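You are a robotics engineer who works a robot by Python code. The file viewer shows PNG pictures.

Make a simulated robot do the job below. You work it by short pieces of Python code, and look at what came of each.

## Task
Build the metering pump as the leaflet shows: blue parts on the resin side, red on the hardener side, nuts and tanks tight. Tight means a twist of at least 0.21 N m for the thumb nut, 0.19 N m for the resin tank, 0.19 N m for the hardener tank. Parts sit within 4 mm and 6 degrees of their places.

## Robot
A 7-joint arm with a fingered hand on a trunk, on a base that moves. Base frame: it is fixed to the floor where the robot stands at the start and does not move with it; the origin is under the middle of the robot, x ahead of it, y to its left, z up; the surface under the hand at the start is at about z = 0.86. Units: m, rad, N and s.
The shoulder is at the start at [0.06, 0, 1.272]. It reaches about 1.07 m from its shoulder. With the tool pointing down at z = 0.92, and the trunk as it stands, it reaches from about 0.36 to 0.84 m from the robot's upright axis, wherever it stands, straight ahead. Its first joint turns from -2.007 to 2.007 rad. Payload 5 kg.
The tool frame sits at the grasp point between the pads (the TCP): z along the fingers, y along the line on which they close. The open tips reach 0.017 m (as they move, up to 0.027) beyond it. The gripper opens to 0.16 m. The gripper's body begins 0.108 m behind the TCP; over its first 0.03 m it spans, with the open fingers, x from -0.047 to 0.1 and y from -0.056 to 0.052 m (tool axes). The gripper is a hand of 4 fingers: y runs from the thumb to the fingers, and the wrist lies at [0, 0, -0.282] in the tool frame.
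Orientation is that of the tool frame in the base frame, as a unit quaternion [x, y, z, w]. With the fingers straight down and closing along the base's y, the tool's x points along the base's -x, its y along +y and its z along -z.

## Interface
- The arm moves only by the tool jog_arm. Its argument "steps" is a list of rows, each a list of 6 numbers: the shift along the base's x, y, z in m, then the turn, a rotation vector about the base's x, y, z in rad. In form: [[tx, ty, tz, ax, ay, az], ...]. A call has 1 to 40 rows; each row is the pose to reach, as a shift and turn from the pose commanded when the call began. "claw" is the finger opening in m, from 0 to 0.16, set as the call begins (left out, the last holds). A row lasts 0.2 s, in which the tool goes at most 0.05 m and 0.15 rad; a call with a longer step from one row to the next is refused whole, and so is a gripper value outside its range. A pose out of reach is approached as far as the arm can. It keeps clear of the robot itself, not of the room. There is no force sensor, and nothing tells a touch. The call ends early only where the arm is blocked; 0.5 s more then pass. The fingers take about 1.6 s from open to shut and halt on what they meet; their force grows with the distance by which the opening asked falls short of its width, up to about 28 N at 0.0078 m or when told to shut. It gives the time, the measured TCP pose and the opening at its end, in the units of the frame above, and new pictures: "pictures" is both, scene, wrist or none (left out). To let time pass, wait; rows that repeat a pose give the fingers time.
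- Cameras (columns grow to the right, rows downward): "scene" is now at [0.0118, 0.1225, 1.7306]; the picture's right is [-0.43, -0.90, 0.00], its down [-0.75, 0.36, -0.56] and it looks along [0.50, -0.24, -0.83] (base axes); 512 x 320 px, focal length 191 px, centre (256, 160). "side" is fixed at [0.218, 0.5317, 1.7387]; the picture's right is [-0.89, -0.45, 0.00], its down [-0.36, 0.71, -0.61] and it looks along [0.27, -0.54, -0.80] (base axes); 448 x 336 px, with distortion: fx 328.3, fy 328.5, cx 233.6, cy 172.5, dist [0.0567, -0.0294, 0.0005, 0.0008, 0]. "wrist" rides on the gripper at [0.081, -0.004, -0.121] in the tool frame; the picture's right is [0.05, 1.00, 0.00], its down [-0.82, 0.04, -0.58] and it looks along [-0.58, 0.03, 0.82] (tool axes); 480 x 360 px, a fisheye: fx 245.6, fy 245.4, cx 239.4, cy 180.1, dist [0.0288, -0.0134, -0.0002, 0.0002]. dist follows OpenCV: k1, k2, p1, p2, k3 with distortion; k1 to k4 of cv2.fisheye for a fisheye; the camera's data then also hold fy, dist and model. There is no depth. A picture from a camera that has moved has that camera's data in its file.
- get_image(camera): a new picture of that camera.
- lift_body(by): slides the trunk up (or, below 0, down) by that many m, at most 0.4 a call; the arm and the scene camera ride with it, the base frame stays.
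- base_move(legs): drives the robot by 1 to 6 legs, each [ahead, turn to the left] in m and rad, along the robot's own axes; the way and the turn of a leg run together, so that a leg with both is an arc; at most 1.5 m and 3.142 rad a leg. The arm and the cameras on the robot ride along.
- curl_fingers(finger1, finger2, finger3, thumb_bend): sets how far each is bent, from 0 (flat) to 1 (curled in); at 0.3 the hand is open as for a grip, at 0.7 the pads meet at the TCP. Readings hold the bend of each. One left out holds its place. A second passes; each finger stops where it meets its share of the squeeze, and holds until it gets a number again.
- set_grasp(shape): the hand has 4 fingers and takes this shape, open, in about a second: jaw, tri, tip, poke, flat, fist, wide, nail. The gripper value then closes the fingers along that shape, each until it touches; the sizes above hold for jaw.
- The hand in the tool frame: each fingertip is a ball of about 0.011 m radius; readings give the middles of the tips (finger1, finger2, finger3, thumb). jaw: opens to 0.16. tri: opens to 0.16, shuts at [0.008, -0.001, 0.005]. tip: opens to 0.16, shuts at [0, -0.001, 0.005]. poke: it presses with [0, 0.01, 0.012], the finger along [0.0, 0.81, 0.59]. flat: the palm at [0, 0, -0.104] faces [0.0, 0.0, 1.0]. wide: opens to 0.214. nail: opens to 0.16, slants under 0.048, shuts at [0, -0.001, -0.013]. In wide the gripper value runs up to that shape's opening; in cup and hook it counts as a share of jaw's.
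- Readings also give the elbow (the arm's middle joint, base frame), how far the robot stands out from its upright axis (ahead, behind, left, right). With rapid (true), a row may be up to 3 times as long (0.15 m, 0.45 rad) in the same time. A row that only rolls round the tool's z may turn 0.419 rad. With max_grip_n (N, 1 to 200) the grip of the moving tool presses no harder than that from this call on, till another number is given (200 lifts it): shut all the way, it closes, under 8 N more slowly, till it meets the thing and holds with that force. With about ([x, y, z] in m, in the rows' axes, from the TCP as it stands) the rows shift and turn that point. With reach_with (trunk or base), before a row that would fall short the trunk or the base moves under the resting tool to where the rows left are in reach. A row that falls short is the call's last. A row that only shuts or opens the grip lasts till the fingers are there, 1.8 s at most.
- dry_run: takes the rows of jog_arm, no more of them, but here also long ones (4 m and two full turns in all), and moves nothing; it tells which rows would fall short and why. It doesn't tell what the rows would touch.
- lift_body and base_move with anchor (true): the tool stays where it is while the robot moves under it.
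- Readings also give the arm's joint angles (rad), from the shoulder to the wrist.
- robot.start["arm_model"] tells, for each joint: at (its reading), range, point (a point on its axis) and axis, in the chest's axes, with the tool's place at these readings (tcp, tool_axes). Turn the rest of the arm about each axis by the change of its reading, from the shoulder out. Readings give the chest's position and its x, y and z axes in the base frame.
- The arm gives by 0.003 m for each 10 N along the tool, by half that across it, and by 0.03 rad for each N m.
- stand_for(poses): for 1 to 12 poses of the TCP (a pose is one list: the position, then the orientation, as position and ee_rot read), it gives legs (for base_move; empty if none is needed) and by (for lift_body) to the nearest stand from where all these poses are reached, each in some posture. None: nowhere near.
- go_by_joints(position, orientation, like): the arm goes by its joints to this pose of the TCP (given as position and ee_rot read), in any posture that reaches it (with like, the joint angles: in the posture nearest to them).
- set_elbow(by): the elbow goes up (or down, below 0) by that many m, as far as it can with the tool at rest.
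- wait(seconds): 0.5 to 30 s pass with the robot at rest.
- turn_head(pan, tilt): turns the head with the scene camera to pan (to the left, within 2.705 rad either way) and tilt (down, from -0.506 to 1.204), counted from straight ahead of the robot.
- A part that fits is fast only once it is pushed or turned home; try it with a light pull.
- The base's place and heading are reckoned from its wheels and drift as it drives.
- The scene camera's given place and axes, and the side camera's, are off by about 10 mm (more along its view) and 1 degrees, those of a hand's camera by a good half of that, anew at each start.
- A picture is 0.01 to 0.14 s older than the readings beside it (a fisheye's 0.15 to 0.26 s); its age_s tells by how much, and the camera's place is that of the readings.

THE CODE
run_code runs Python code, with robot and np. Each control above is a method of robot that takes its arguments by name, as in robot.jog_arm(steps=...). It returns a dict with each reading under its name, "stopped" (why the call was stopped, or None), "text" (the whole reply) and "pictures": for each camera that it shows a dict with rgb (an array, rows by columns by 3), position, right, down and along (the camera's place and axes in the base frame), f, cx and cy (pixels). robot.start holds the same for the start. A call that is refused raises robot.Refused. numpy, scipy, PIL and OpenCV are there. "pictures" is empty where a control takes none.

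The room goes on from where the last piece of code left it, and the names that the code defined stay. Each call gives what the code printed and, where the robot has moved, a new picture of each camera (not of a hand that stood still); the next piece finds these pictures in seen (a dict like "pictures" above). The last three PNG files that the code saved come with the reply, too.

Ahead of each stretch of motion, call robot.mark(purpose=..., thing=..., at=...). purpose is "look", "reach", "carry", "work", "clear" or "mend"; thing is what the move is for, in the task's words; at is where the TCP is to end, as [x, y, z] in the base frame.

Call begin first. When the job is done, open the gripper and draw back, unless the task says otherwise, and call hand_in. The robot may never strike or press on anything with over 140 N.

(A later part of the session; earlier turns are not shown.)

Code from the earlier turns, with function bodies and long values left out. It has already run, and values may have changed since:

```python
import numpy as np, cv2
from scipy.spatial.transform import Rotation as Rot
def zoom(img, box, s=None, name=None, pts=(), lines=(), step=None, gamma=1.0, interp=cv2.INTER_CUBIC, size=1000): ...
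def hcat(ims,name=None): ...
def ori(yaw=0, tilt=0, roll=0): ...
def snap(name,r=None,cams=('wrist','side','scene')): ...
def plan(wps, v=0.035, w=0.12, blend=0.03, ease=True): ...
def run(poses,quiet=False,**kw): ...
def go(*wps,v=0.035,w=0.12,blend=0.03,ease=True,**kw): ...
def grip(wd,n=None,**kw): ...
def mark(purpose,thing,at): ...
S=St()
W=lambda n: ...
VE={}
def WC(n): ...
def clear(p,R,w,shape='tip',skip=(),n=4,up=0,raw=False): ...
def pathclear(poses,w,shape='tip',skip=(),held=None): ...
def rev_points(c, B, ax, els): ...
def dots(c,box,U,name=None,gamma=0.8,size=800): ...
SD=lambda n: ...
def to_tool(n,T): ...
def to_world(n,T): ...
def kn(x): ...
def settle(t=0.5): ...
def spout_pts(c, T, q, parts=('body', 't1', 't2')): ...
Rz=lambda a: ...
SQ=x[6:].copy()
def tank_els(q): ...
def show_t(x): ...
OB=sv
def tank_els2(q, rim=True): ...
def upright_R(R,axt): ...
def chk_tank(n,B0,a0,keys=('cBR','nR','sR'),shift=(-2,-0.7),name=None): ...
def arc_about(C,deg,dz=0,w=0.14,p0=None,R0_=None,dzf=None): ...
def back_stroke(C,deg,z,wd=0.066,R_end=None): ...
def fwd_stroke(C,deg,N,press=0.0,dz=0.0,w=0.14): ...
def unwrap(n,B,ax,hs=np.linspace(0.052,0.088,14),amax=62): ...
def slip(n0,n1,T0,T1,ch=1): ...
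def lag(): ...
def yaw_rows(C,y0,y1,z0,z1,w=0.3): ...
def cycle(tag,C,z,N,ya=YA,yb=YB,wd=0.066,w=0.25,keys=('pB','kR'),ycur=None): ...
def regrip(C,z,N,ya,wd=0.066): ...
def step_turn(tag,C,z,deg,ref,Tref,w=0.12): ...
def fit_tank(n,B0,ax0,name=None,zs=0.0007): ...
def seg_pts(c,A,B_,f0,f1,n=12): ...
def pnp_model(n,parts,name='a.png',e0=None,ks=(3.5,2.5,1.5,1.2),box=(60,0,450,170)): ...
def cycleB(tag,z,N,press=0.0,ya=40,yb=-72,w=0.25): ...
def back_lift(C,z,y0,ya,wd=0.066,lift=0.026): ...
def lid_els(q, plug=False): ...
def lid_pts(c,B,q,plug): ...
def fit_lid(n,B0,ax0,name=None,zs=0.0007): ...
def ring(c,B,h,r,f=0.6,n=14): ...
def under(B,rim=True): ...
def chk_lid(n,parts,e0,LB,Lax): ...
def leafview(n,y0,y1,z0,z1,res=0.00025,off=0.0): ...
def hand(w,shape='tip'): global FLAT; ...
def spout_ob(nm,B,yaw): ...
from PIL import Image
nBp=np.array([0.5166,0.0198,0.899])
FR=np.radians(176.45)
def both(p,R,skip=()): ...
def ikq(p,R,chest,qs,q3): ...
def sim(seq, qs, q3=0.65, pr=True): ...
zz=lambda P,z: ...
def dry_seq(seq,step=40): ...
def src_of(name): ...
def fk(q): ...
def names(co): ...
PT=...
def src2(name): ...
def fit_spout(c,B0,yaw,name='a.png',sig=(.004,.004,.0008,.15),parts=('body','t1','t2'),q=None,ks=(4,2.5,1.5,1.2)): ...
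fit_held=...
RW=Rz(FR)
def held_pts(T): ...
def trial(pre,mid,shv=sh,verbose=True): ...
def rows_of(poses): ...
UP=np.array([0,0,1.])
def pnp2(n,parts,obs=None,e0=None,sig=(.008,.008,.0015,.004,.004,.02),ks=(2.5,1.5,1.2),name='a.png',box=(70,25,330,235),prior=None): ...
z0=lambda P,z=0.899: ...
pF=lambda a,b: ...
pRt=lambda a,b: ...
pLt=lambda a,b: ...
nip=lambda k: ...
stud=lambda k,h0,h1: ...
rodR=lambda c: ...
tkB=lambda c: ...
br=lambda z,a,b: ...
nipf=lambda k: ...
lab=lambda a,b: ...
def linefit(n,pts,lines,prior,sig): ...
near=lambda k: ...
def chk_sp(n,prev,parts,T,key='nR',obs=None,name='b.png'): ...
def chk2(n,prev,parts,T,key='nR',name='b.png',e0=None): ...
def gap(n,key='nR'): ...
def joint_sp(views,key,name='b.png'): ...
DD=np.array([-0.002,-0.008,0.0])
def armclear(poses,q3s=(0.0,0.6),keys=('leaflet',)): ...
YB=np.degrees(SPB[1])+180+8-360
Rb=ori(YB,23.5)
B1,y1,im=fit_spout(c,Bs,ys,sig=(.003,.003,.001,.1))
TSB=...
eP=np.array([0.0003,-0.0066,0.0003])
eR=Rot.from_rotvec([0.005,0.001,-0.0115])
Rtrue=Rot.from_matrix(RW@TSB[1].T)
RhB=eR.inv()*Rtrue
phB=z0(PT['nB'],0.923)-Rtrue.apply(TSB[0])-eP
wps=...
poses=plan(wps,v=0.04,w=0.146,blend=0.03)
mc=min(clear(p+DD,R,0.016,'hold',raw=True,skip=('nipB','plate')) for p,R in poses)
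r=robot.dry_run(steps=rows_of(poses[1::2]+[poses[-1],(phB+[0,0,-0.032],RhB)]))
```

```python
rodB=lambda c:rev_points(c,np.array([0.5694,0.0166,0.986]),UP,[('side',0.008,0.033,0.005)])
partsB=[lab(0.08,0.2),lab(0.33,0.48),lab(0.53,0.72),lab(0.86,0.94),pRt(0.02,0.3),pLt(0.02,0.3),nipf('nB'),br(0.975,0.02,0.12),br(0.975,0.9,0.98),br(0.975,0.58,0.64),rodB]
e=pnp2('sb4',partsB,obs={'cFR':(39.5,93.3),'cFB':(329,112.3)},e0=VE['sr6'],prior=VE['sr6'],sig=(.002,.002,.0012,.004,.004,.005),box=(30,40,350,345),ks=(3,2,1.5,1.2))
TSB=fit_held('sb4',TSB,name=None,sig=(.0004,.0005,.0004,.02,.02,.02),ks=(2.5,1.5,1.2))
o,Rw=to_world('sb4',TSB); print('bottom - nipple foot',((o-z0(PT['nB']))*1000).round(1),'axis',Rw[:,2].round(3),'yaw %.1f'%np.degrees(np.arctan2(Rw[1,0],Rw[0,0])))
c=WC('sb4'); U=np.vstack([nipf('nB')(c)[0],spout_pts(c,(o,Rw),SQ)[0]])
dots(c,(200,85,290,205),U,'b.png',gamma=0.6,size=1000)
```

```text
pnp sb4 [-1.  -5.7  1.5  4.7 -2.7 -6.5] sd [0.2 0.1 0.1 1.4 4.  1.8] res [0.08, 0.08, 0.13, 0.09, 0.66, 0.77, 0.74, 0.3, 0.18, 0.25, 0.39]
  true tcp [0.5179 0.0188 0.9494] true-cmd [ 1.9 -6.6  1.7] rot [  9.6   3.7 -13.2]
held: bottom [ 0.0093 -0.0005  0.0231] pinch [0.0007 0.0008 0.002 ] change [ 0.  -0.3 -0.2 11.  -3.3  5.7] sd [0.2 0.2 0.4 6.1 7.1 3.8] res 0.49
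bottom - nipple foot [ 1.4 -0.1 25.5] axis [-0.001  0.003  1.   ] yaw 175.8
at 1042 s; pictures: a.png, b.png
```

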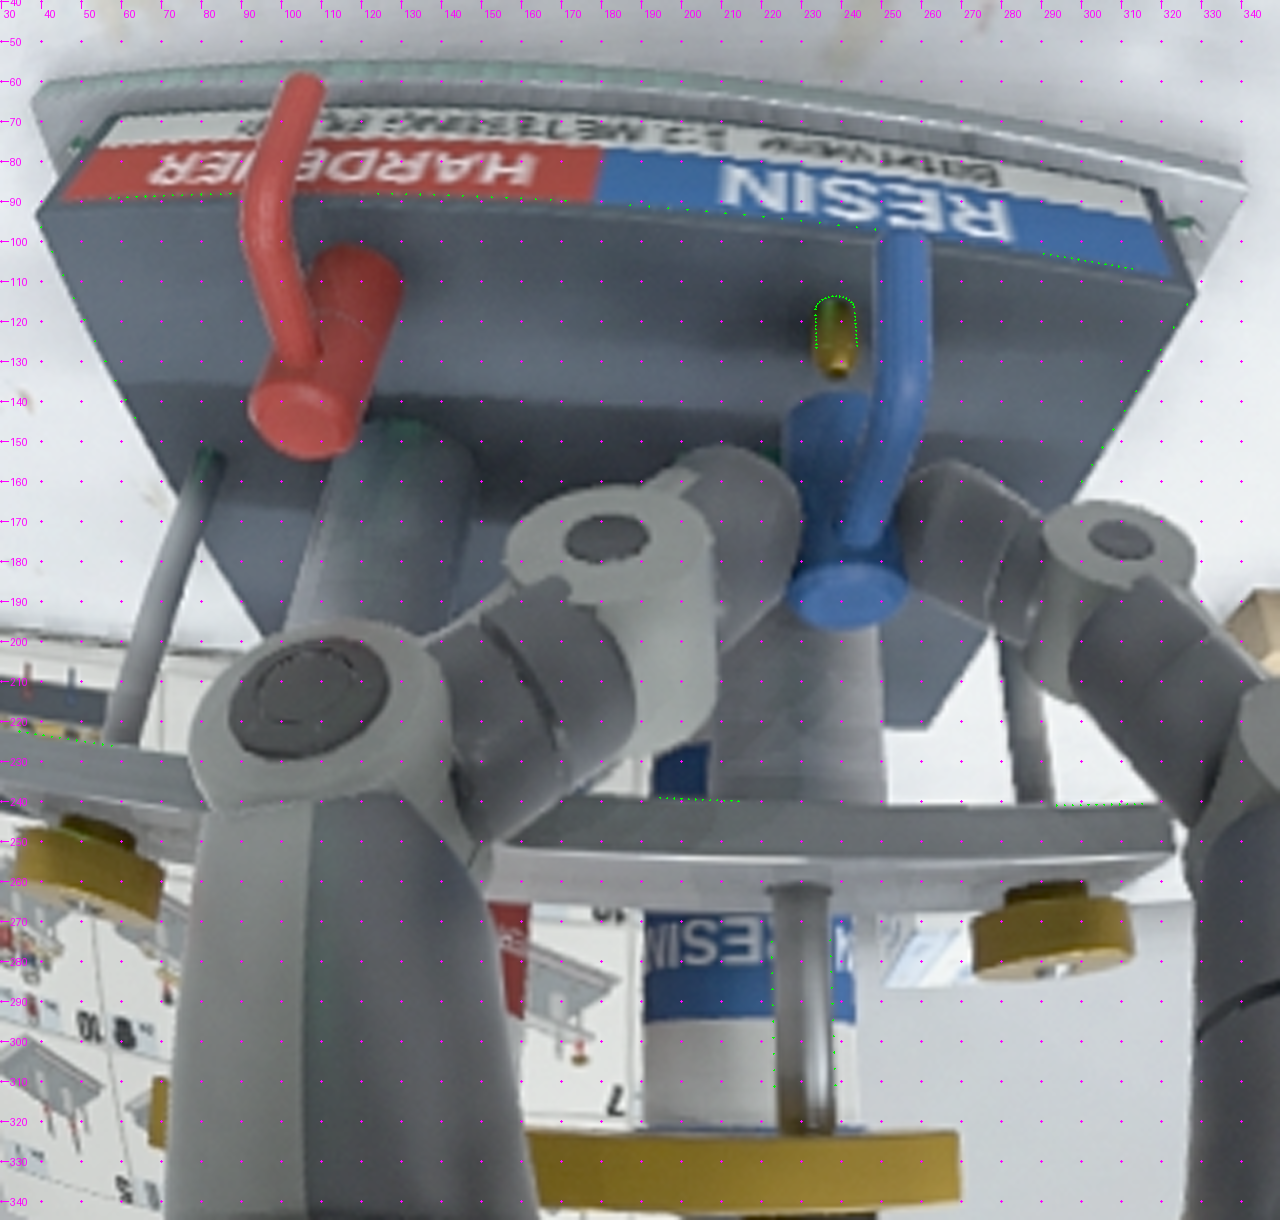

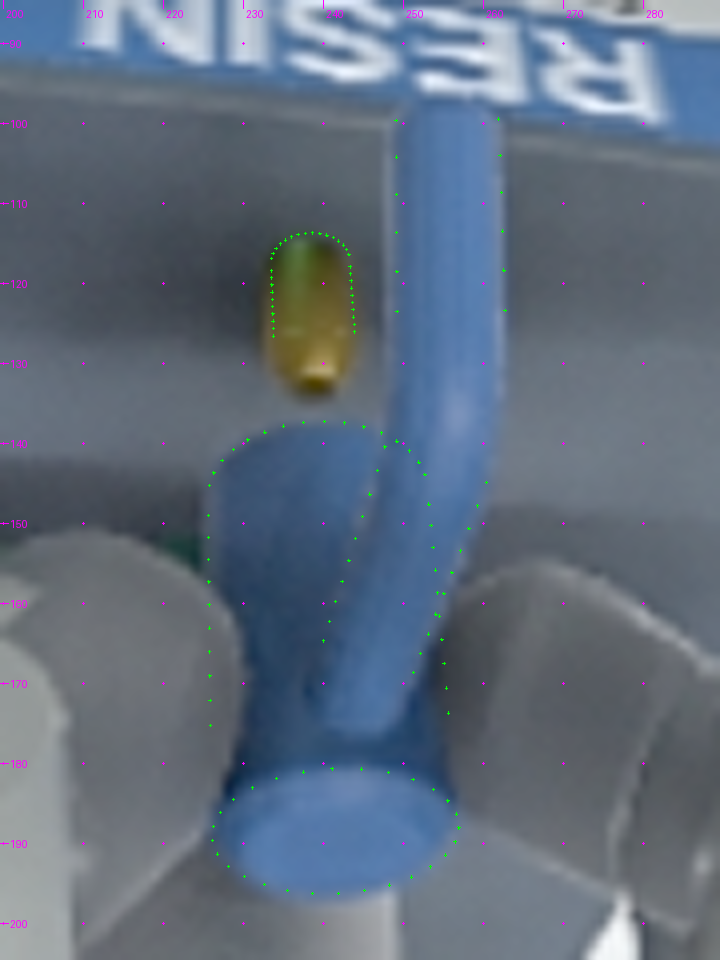

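```python
dR=Rot.from_rotvec([0,0,0.009]); piv=S.cp+S.cR.apply(TSB[0])
p1=piv+[-0.0010,0.0,-0.0082]-(dR*S.cR).apply(TSB[0])
go((p1,dR*S.cR),v=0.004); settle(); snap('sb5')
partsB=[lab(0.08,0.2),lab(0.33,0.48),lab(0.53,0.72),lab(0.86,0.94),pRt(0.02,0.25),pLt(0.02,0.22),nipf('nB'),br(0.975,0.02,0.12),br(0.975,0.9,0.98),br(0.975,0.58,0.64),rodB]
def chkB(n,prev,T,parts):
    e=pnp2(n,parts,e0=VE[prev],prior=VE[prev],sig=(.0015,.0015,.001,.004,.004,.004),name='a.png',box=(20,40,350,345),ks=(3,2,1.5,1.2))
    o,Rw=to_world(n,T); print('bottom - nipple foot',((o-z0(PT['nB']))*1000).round(1),'axis',Rw[:,2].round(3),'yaw %.1f'%np.degrees(np.arctan2(Rw[1,0],Rw[0,0])))
    c=WC(n); U=np.vstack([nipf('nB')(c)[0],spout_pts(c,(o,Rw),SQ)[0]])
    dots(c,(200,85,290,205),U,'b.png',gamma=0.6,size=1000)
chkB('sb5','sb4',TSB,partsB)
```

```text
t=1043.2 stop None p [0.5167 0.0259 0.9399] err mm [1.7 0.5 0.4] rot err mrad [ 4.4  8.6 -8.8] w 0.0138 bend [0.27, 0.68, 0.27, 0.66]
   tips [[0.0302, 0.0949, 0.0049], [-0.0004, 0.0148, 0.0064], [-0.0299, 0.0958, 0.0036], [-0.0007, -0.0189, 0.0034]] J [-0.806, 0.794, 0.305, 2.286, -2.11, 0.611, 1.119] chest [0.1843, -0.3299, 1.3347]
pnp sb5 [-0.6 -6.1  0.1  8.2 -2.6 17.1] sd [0.2 0.1 0.1 1.1 3.6 2.1] res [0.26, 1.12, 1.11, 0.1, 0.34, 0.27, 0.65, 0.19, 0.06, 0.23, 0.2]
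  true tcp [0.5168 0.0185 0.9401] true-cmd [ 1.8 -6.9  0.6] rot [11.9  5.   9.1]
bottom - nipple foot [ 0.3 -0.4 16.2] axis [0.    0.001 1.   ] yaw 177.6
at 1044 s; pictures: scene, wrist, side, a.png, b.png
```

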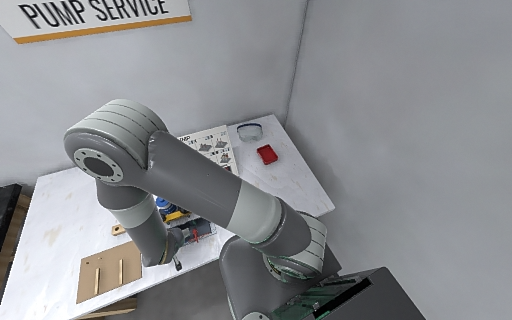

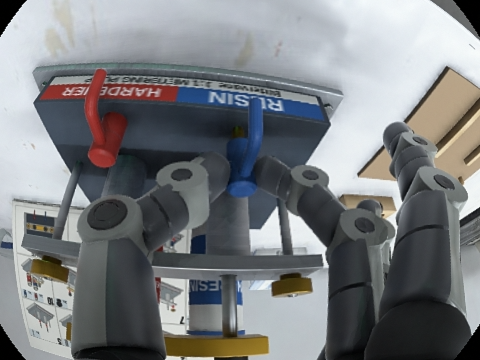

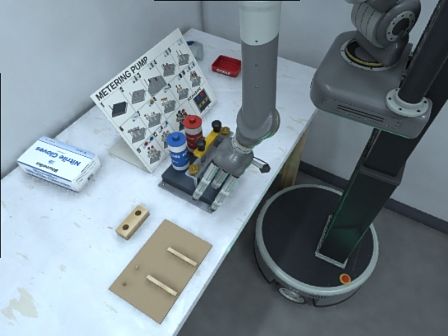

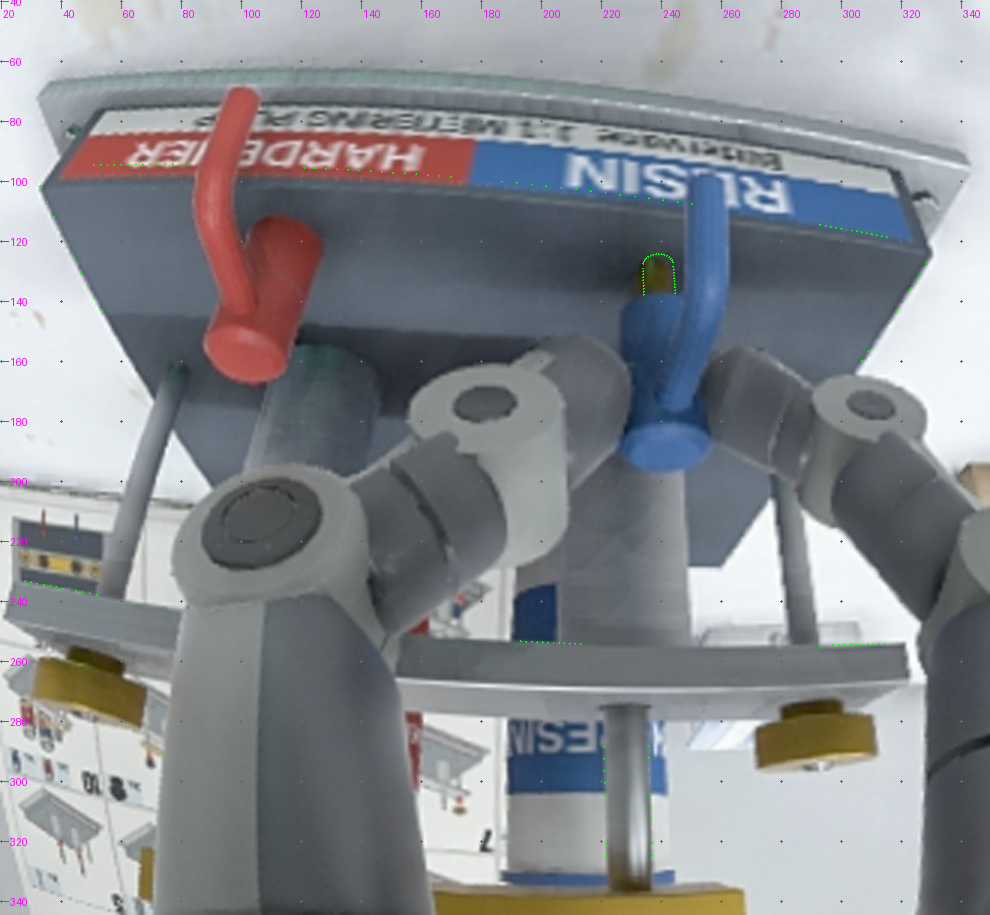

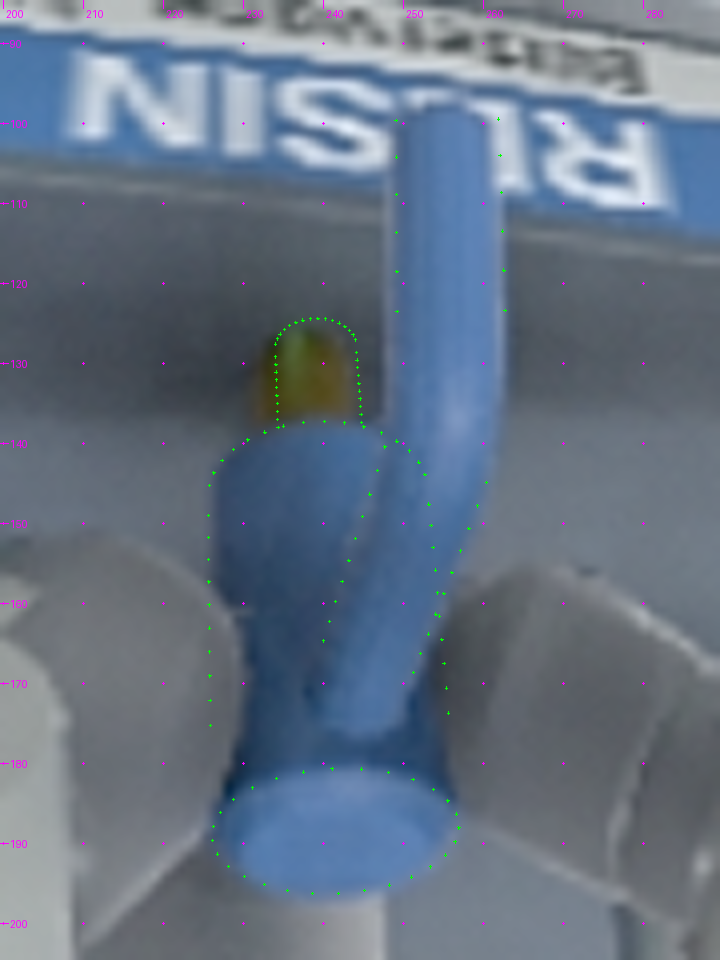

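```python
def chkB(n,prev,T,parts,obs):
    e=linefit(n,[(PT[k_],u) for k_,u in obs.items()],[],VE[prev],np.array([.0015,.0015,.001,.004,.004,.004]))
    e=pnp2(n,parts,obs=obs,e0=e,prior=VE[prev],sig=(.0015,.0015,.001,.004,.004,.004),name='a.png',box=(20,40,350,345),ks=(2,1.5,1.2))
    o,Rw=to_world(n,T); print('bottom - nipple foot',((o-z0(PT['nB']))*1000).round(1),'axis',Rw[:,2].round(3),'yaw %.1f'%np.degrees(np.arctan2(Rw[1,0],Rw[0,0])))
    c=WC(n); U=np.vstack([nipf('nB')(c)[0],spout_pts(c,(o,Rw),SQ)[0]])
    dots(c,(200,85,290,205),U,'b.png',gamma=0.6,size=1000)
chkB('sb5','sb4',TSB,partsB,{'cFR':(33,101.7),'cFB':(330.2,123.8)})
```

```text
[-1.9 -5.3  0.5  4.7 -2.7 -5.5] [ 0.1 -0.  -0.  -0.2]
pnp sb5 [-1.6 -5.2  0.3  2.7 -4.1 -7.7] sd [0.2 0.1 0.1 1.2 3.9 1.7] res [0.07, 0.07, 0.19, 0.11, 0.99, 0.51, 0.46, 0.37, 0.03, 0.28, 0.23]
  true tcp [0.5158 0.0193 0.9403] true-cmd [ 0.7 -6.1  0.8] rot [  6.5   3.4 -15.6]
bottom - nipple foot [-0.7  0.3 16.4] axis [-0.001  0.006  1.   ] yaw 176.2
at 1044 s; pictures: a.png, b.png
```

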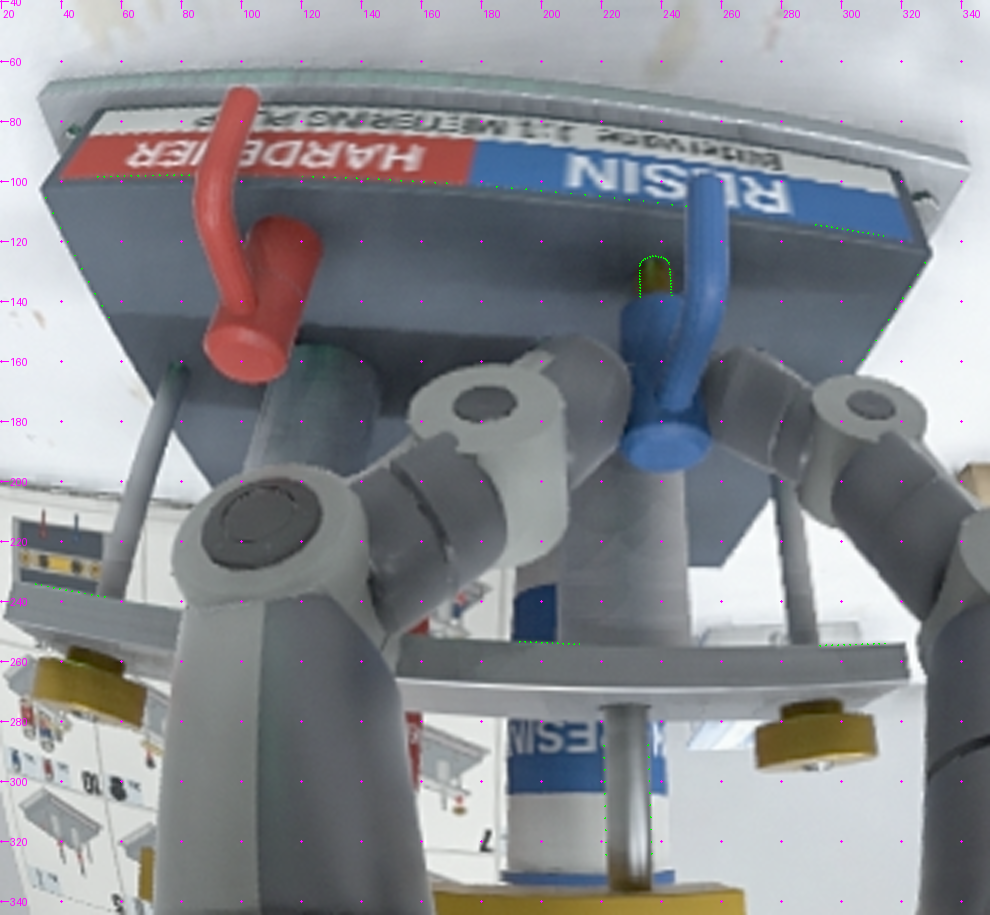

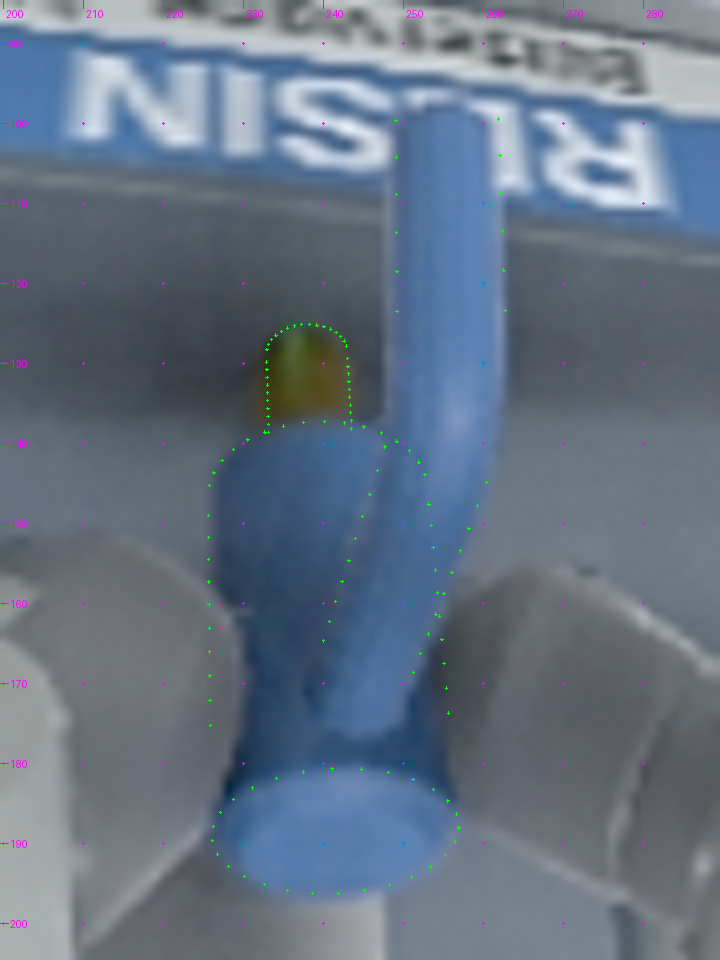

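```python
mark('work','blue spout',S.cp+[0.0005,0,-0.016])
d=np.array([0.0005,-0.0001,0])
go((S.cp+d+[0,0,-0.001],None),(S.cp+d+[0,0,-0.0115],None),v=0.0025,blend=0.001); settle(); snap('sb6')
partsB=[lab(0.08,0.2),lab(0.33,0.48),lab(0.53,0.72),lab(0.86,0.94),pRt(0.02,0.2),pLt(0.02,0.15),br(0.975,0.02,0.12),br(0.975,0.9,0.98),br(0.975,0.58,0.64),rodB]
hcat([zoom(WC(n),(205,90,275,210),8,gamma=0.6,step=10) for n in('sb5','sb6')],'c.png')
zoom(WC('sb6'),(15,60,355,160),3.5,'d.png',gamma=0.7,step=10)
```

```text
t=1045.5 stop None p [0.5161 0.0246 0.927 ] err mm [ 0.6 -0.7 -1. ] rot err mrad [ 4.3 10.5 -8.8] w 0.0139 bend [0.27, 0.68, 0.27, 0.66]
   tips [[0.0302, 0.0949, 0.0049], [-0.0004, 0.0148, 0.0064], [-0.0299, 0.0958, 0.0036], [-0.0007, -0.0189, 0.0034]] J [-0.803, 0.829, 0.305, 2.276, -2.155, 0.625, 1.148] chest [0.1839, -0.3301, 1.3347]
at 1046 s; pictures: scene, wrist, side, c.png, d.png
```

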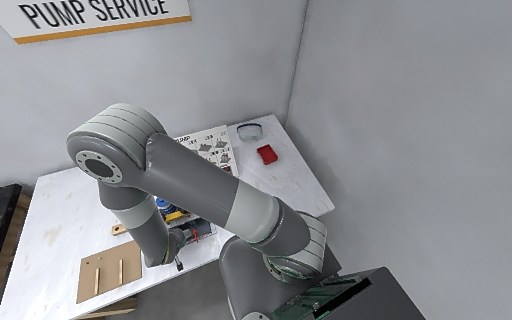

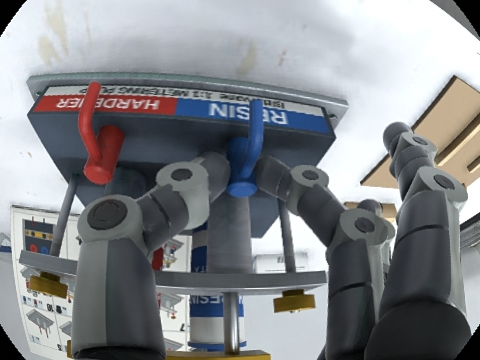

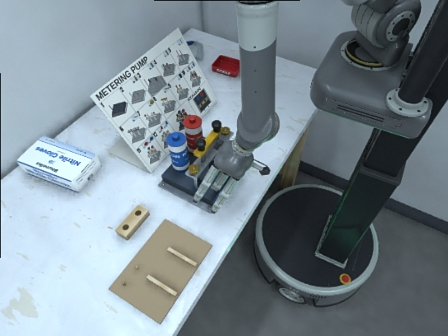

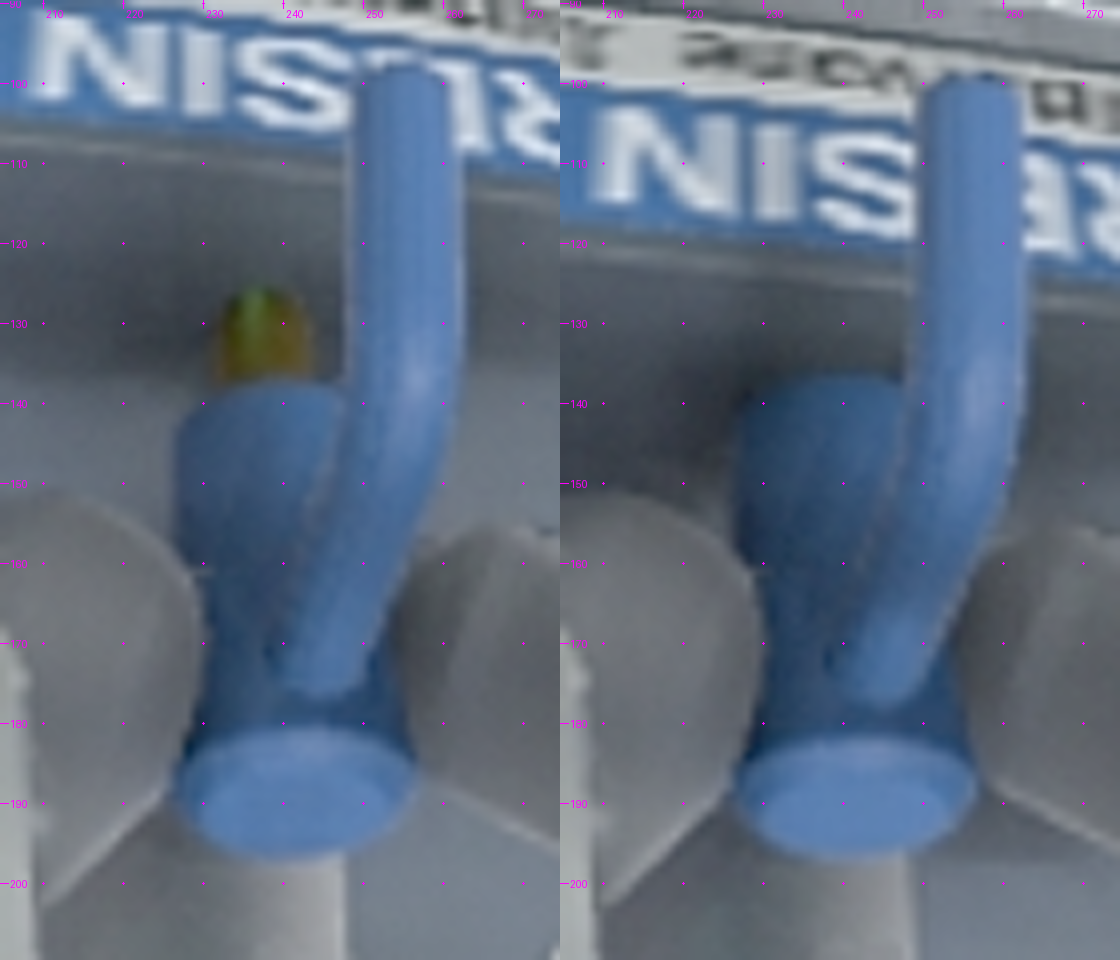

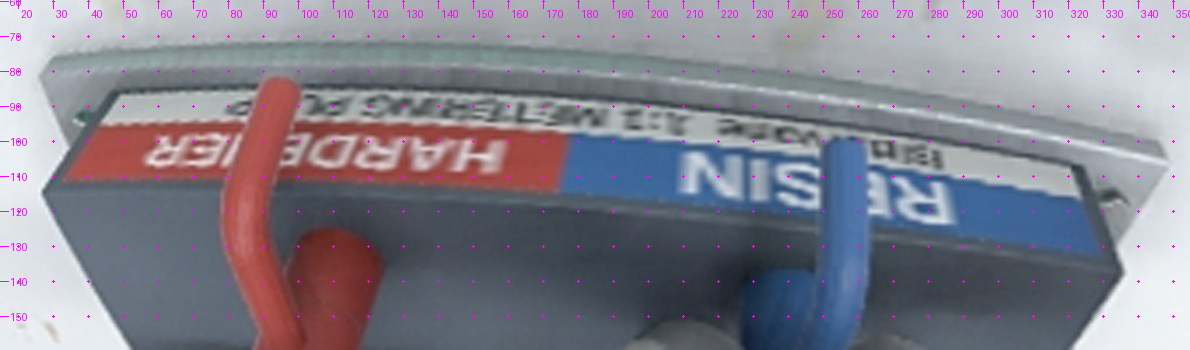

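```python
chkB('sb6','sb5',TSB,partsB,{'cFR':(26.5,114),'cFB':(335.5,137.3)}); gap('sb6','nB')
go((S.cp+[0.0007,0.0008,-0.0112],None),v=0.003,max_grip_n=28); settle(); snap('sb7')
zoom(WC('sb7'),(15,60,355,210),3.5,'d.png',gamma=0.7,step=10)
```

```text
[-1.8 -6.3  1.3  0.  -3.7 -6.8] [-0.2  0.1  0.1 -0. ]
pnp sb6 [ -1.3  -6.4   1.   -1.4 -31.3  -7.6] sd [0.1 0.2 0.2 1.2 6.  1.7] res [0.03, 0.12, 0.19, 0.08, 0.42, 0.1, 0.3, 0.1, 0.39, 0.97]
  true tcp [0.5156 0.0185 0.9278] true-cmd [ 0.  -6.8 -0.2] rot [  4.3 -20.4 -15.3]
bottom - nipple foot [-0.3 -0.6  4. ] axis [-0.025  0.009  1.   ] yaw 176.2
sb6 gap,side by bottom / top [array([ 2.9, -0.3]), array([ 3.7, -0.3])]
t=1047.3 stop None p [0.5159 0.0254 0.9239] err mm [-0.3 -0.7  7.1] rot err mrad [ 6.7  2.4 -8.5] w 0.0162 bend [0.27, 0.68, 0.27, 0.66]
   tips [[0.0302, 0.0949, 0.0049], [0.0, 0.0147, 0.0045], [-0.0299, 0.0958, 0.0036], [-0.0007, -0.0179, 0.0016]] J [-0.803, 0.843, 0.307, 2.271, -2.173, 0.639, 1.157] chest [0.1839, -0.3303, 1.3348]
at 1048 s; pictures: scene, wrist, side, a.png, b.png, d.png
```

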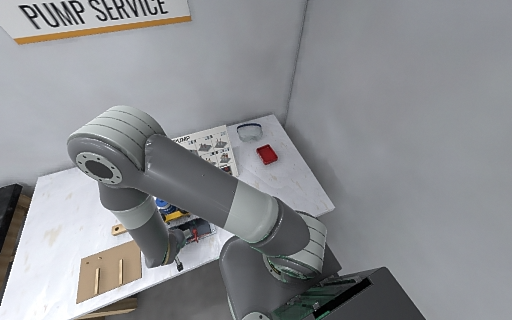

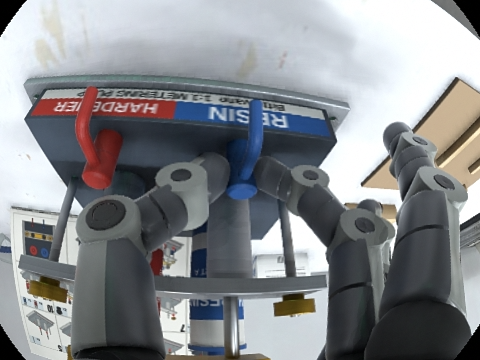

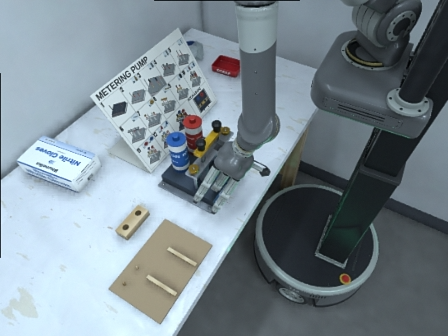

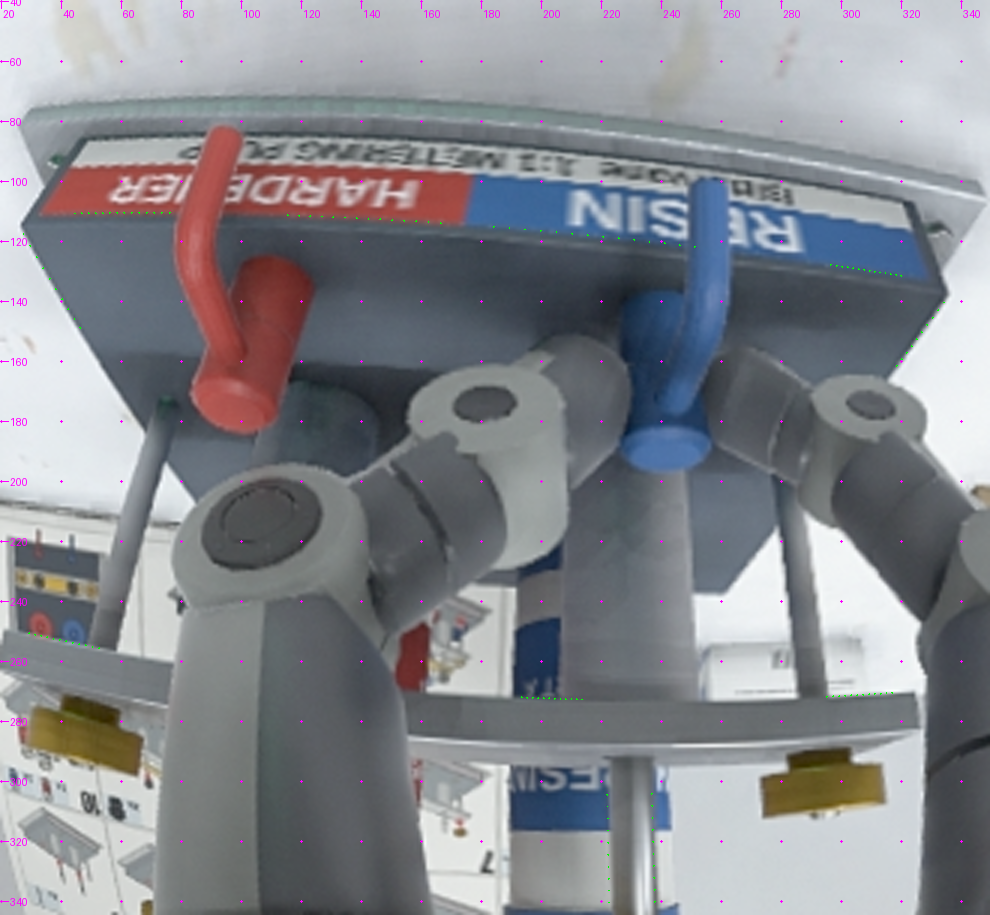

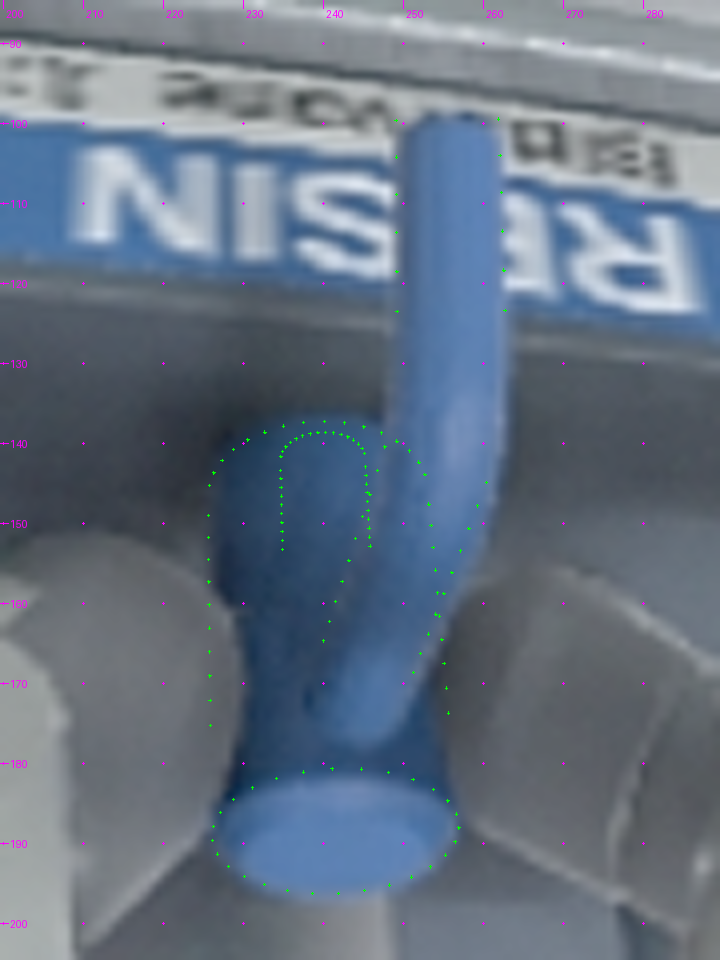

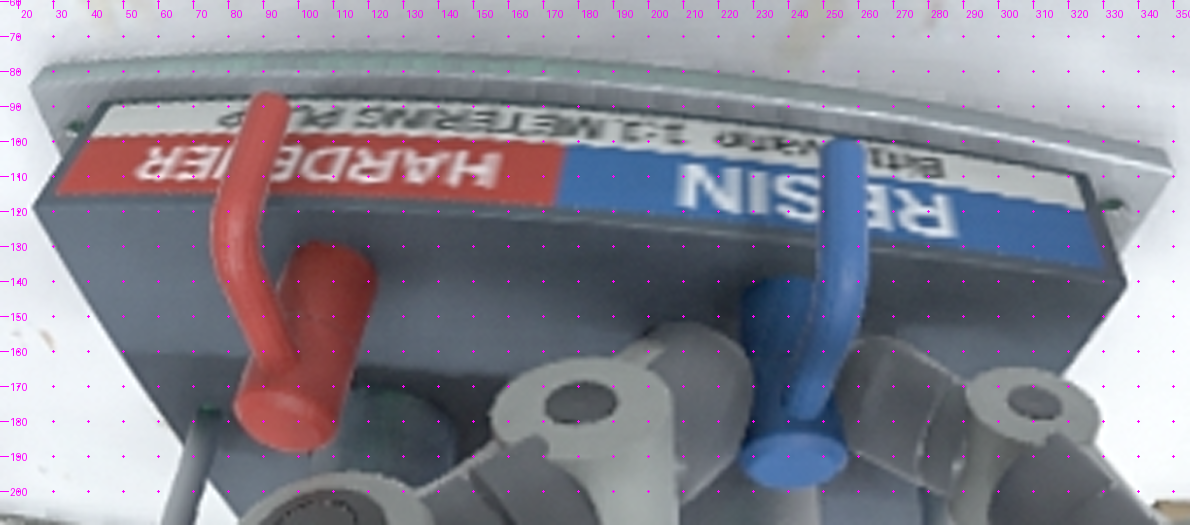

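```python
chkB('sb7','sb6',TSB,partsB,{'cFR':(24,118.7),'cFB':(336.7,141)}); gap('sb7','nB')
go((np.r_[S.cp[:2]+[0.0002,-0.0003],0.9274],None),v=0.004); settle(); snap('sb8')
hcat([zoom(WC(n),(205,90,275,210),8,gamma=0.6,step=10) for n in('sb7','sb8')],'c.png')
chkB('sb8','sb6',TSB,partsB,{'cFR':(26.2,114.6),'cFB':(335.5,137.8)}); gap('sb8','nB')
hcat([zoom(WC(n),(205,90,275,210),8,gamma=0.6,step=10) for n in('sb7','sb8')],'b.png')
```

```text
[ -2.1  -5.8   2.3  -0.9 -30.9  -9.1] [-0.2 -0.   0.1  0.2]
pnp sb7 [ -0.7  -5.7   1.8  -1.9 -35.5  -9.6] sd [0.2 0.2 0.2 1.1 5.  1.8] res [0.04, 0.04, 0.11, 0.18, 0.46, 0.21, 0.3, 0.09, 0.06, 0.93]
  true tcp [0.5156 0.019  0.9245] true-cmd [-0.7 -7.1  7.7] rot [  3.4 -31.3 -17.9]
bottom - nipple foot [-0.  -0.1  0.6] axis [-0.036  0.01   0.999] yaw 176.0
sb7 gap,side by bottom / top [array([ 1.3, -0.4]), array([1.5, 0.3])]
t=1049.0 stop None p [0.515  0.0252 0.9258] err mm [-1.4 -0.6 -1.6] rot err mrad [ 5.8 10.5 -6.4] w 0.0153 bend [0.27, 0.68, 0.27, 0.66]
   tips [[0.0302, 0.0949, 0.0049], [0.0, 0.0147, 0.0045], [-0.0299, 0.0958, 0.0036], [0.0003, -0.0189, 0.0031]] J [-0.801, 0.834, 0.307, 2.272, -2.152, 0.627, 1.143] chest [0.1852, -0.3291, 1.3342]
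[ -1.5  -5.8   1.5  -0.4 -31.2  -8.7] [-0.  -0.   0.1  0.1]
pnp sb8 [ -0.4  -5.8  -0.7   0.8 -28.8  -7.7] sd [0.1 0.1 0.1 1.1 4.2 1.7] res [0.05, 0.08, 0.16, 0.18, 0.38, 0.13, 0.37, 0.18, 0.24, 0.55]
  true tcp [0.5154 0.0188 0.926 ] true-cmd [-1.1 -6.9 -1.4] rot [  3.7 -17.1 -13.9]
bottom - nipple foot [-0.6 -0.3  2.1] axis [-0.022  0.009  1.   ] yaw 176.3
sb8 gap,side by bottom / top [array([ 1.2, -0.8]), array([ 1.5, -0.5])]
at 1050 s; pictures: scene, wrist, side, c.png, a.png, b.png
```

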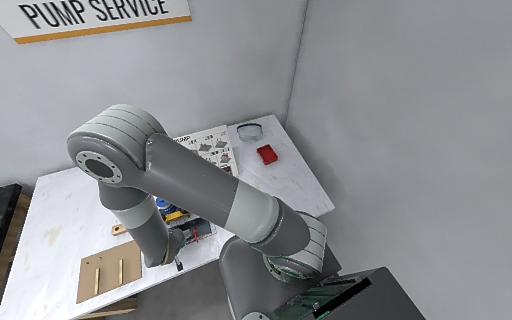

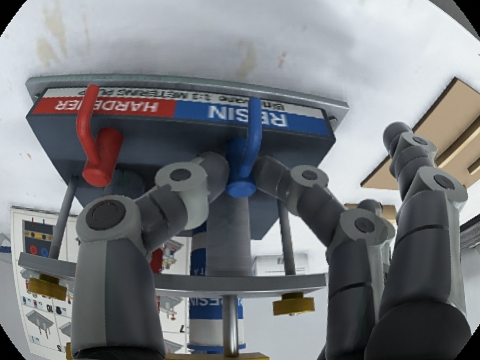

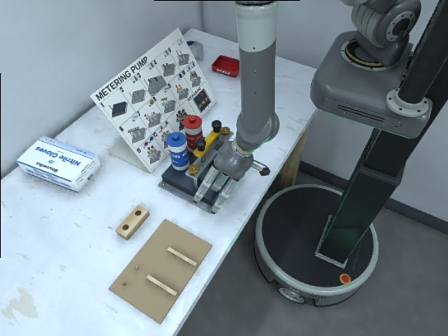

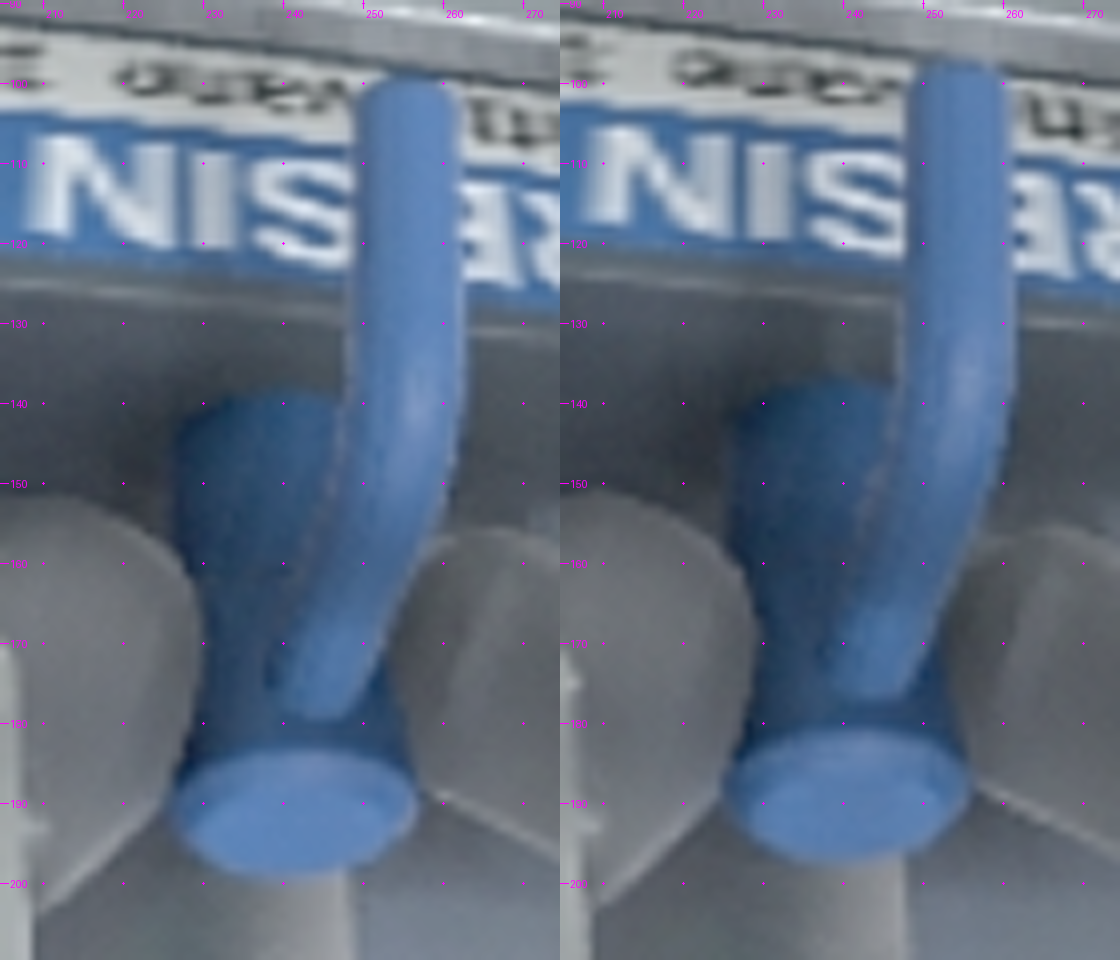

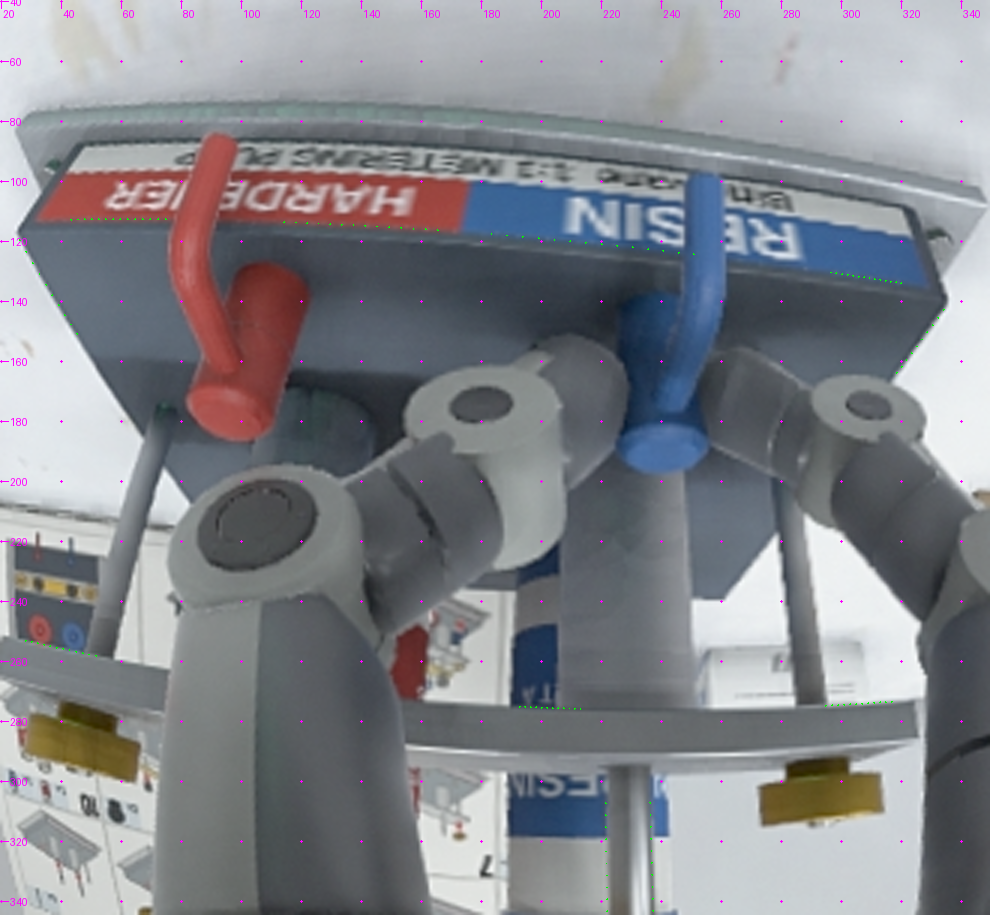

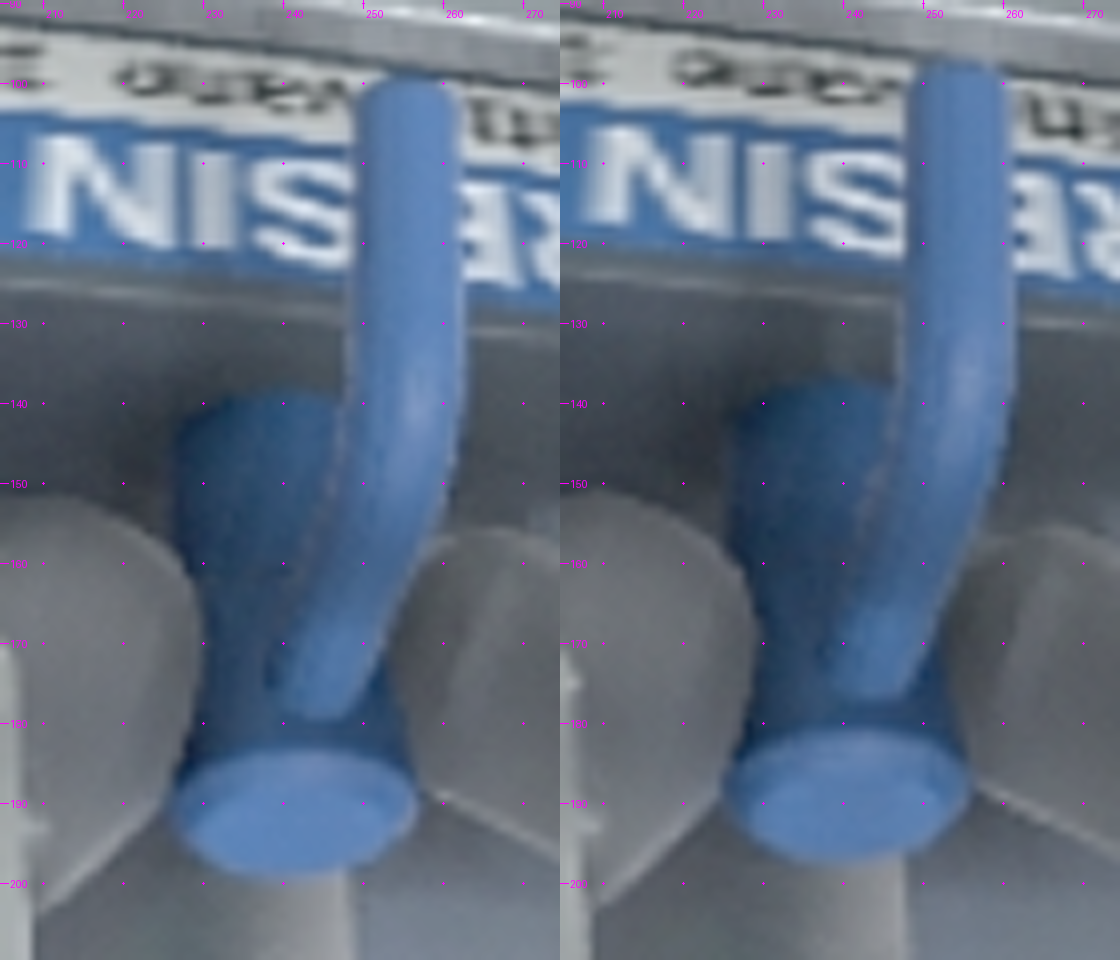

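```python
mark('clear','blue spout',np.array([0.47,0.03,1.06]))
run([(S.cp+[0.0004,0.0002,-0.0015],S.cR)],claw=0.031); snap('sb9',cams=('wrist',))
wps=[(S.cp+[-0.001,0,0.025],None),(S.cp+[-0.012,0,0.06],None),(np.array([0.465,0.03,1.05]),None)]
poses=plan(wps,v=0.02,blend=0.015); spout_ob('sBi',nBp,FR)
print(pathclear([(p+[0,-0.0068,0],R) for p,R in poses],0.031,'tip'))
r=robot.dry_run(steps=rows_of(poses)); print(r['text'][:60])
if 'every row' in r['text']:
    run(poses); settle(); snap('sb10')
    Image.fromarray(W('sb10').rgb).resize((960,720),Image.LANCZOS).save('b.png')
    zoom(SD('sb10'),(150,95,270,225),8,'a.png')
```

```text
t=1050.9 stop None p [0.5165 0.0254 0.9244] err mm [-0.3 -0.6 -1.5] rot err mrad [ 6.5  6.3 -8.4] w 0.0304 bend [0.03, 0.62, 0.03, 0.62]
   tips [[0.0299, 0.1233, -0.0126], [0.0007, 0.0261, 0.0076], [-0.0296, 0.1226, -0.0147], [-0.0002, -0.0282, 0.0038]] J [-0.799, 0.838, 0.309, 2.272, -2.166, 0.634, 1.152] chest [0.1856, -0.329, 1.3345]
sBi/f2_tip@0 4 sBit/f2_tip@0 10 nipB/f2_tip@0 14 plate/th_tip@0 14 sRi/th@0 22 of 9 rows
every row is in reach
fingertips at the last pose, as now be
t=1053.7 stop None p [0.4654 0.0288 1.0483] err mm [ 0.4 -1.2 -1.7] rot err mrad [ 6.5  6.3 -8.4] w 0.0305 bend [0.02, 0.62, 0.01, 0.62]
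   tips [[0.0294, 0.1235, -0.0148], [0.0007, 0.0261, 0.0076], [-0.0304, 0.1248, -0.0143], [-0.0002, -0.0282, 0.0038]] J [-0.819, 0.468, 0.443, 2.4, -1.588, 0.604, 0.744] chest [0.1857, -0.3289, 1.3345]
at 1054 s; pictures: scene, wrist, side, b.png, a.png
```

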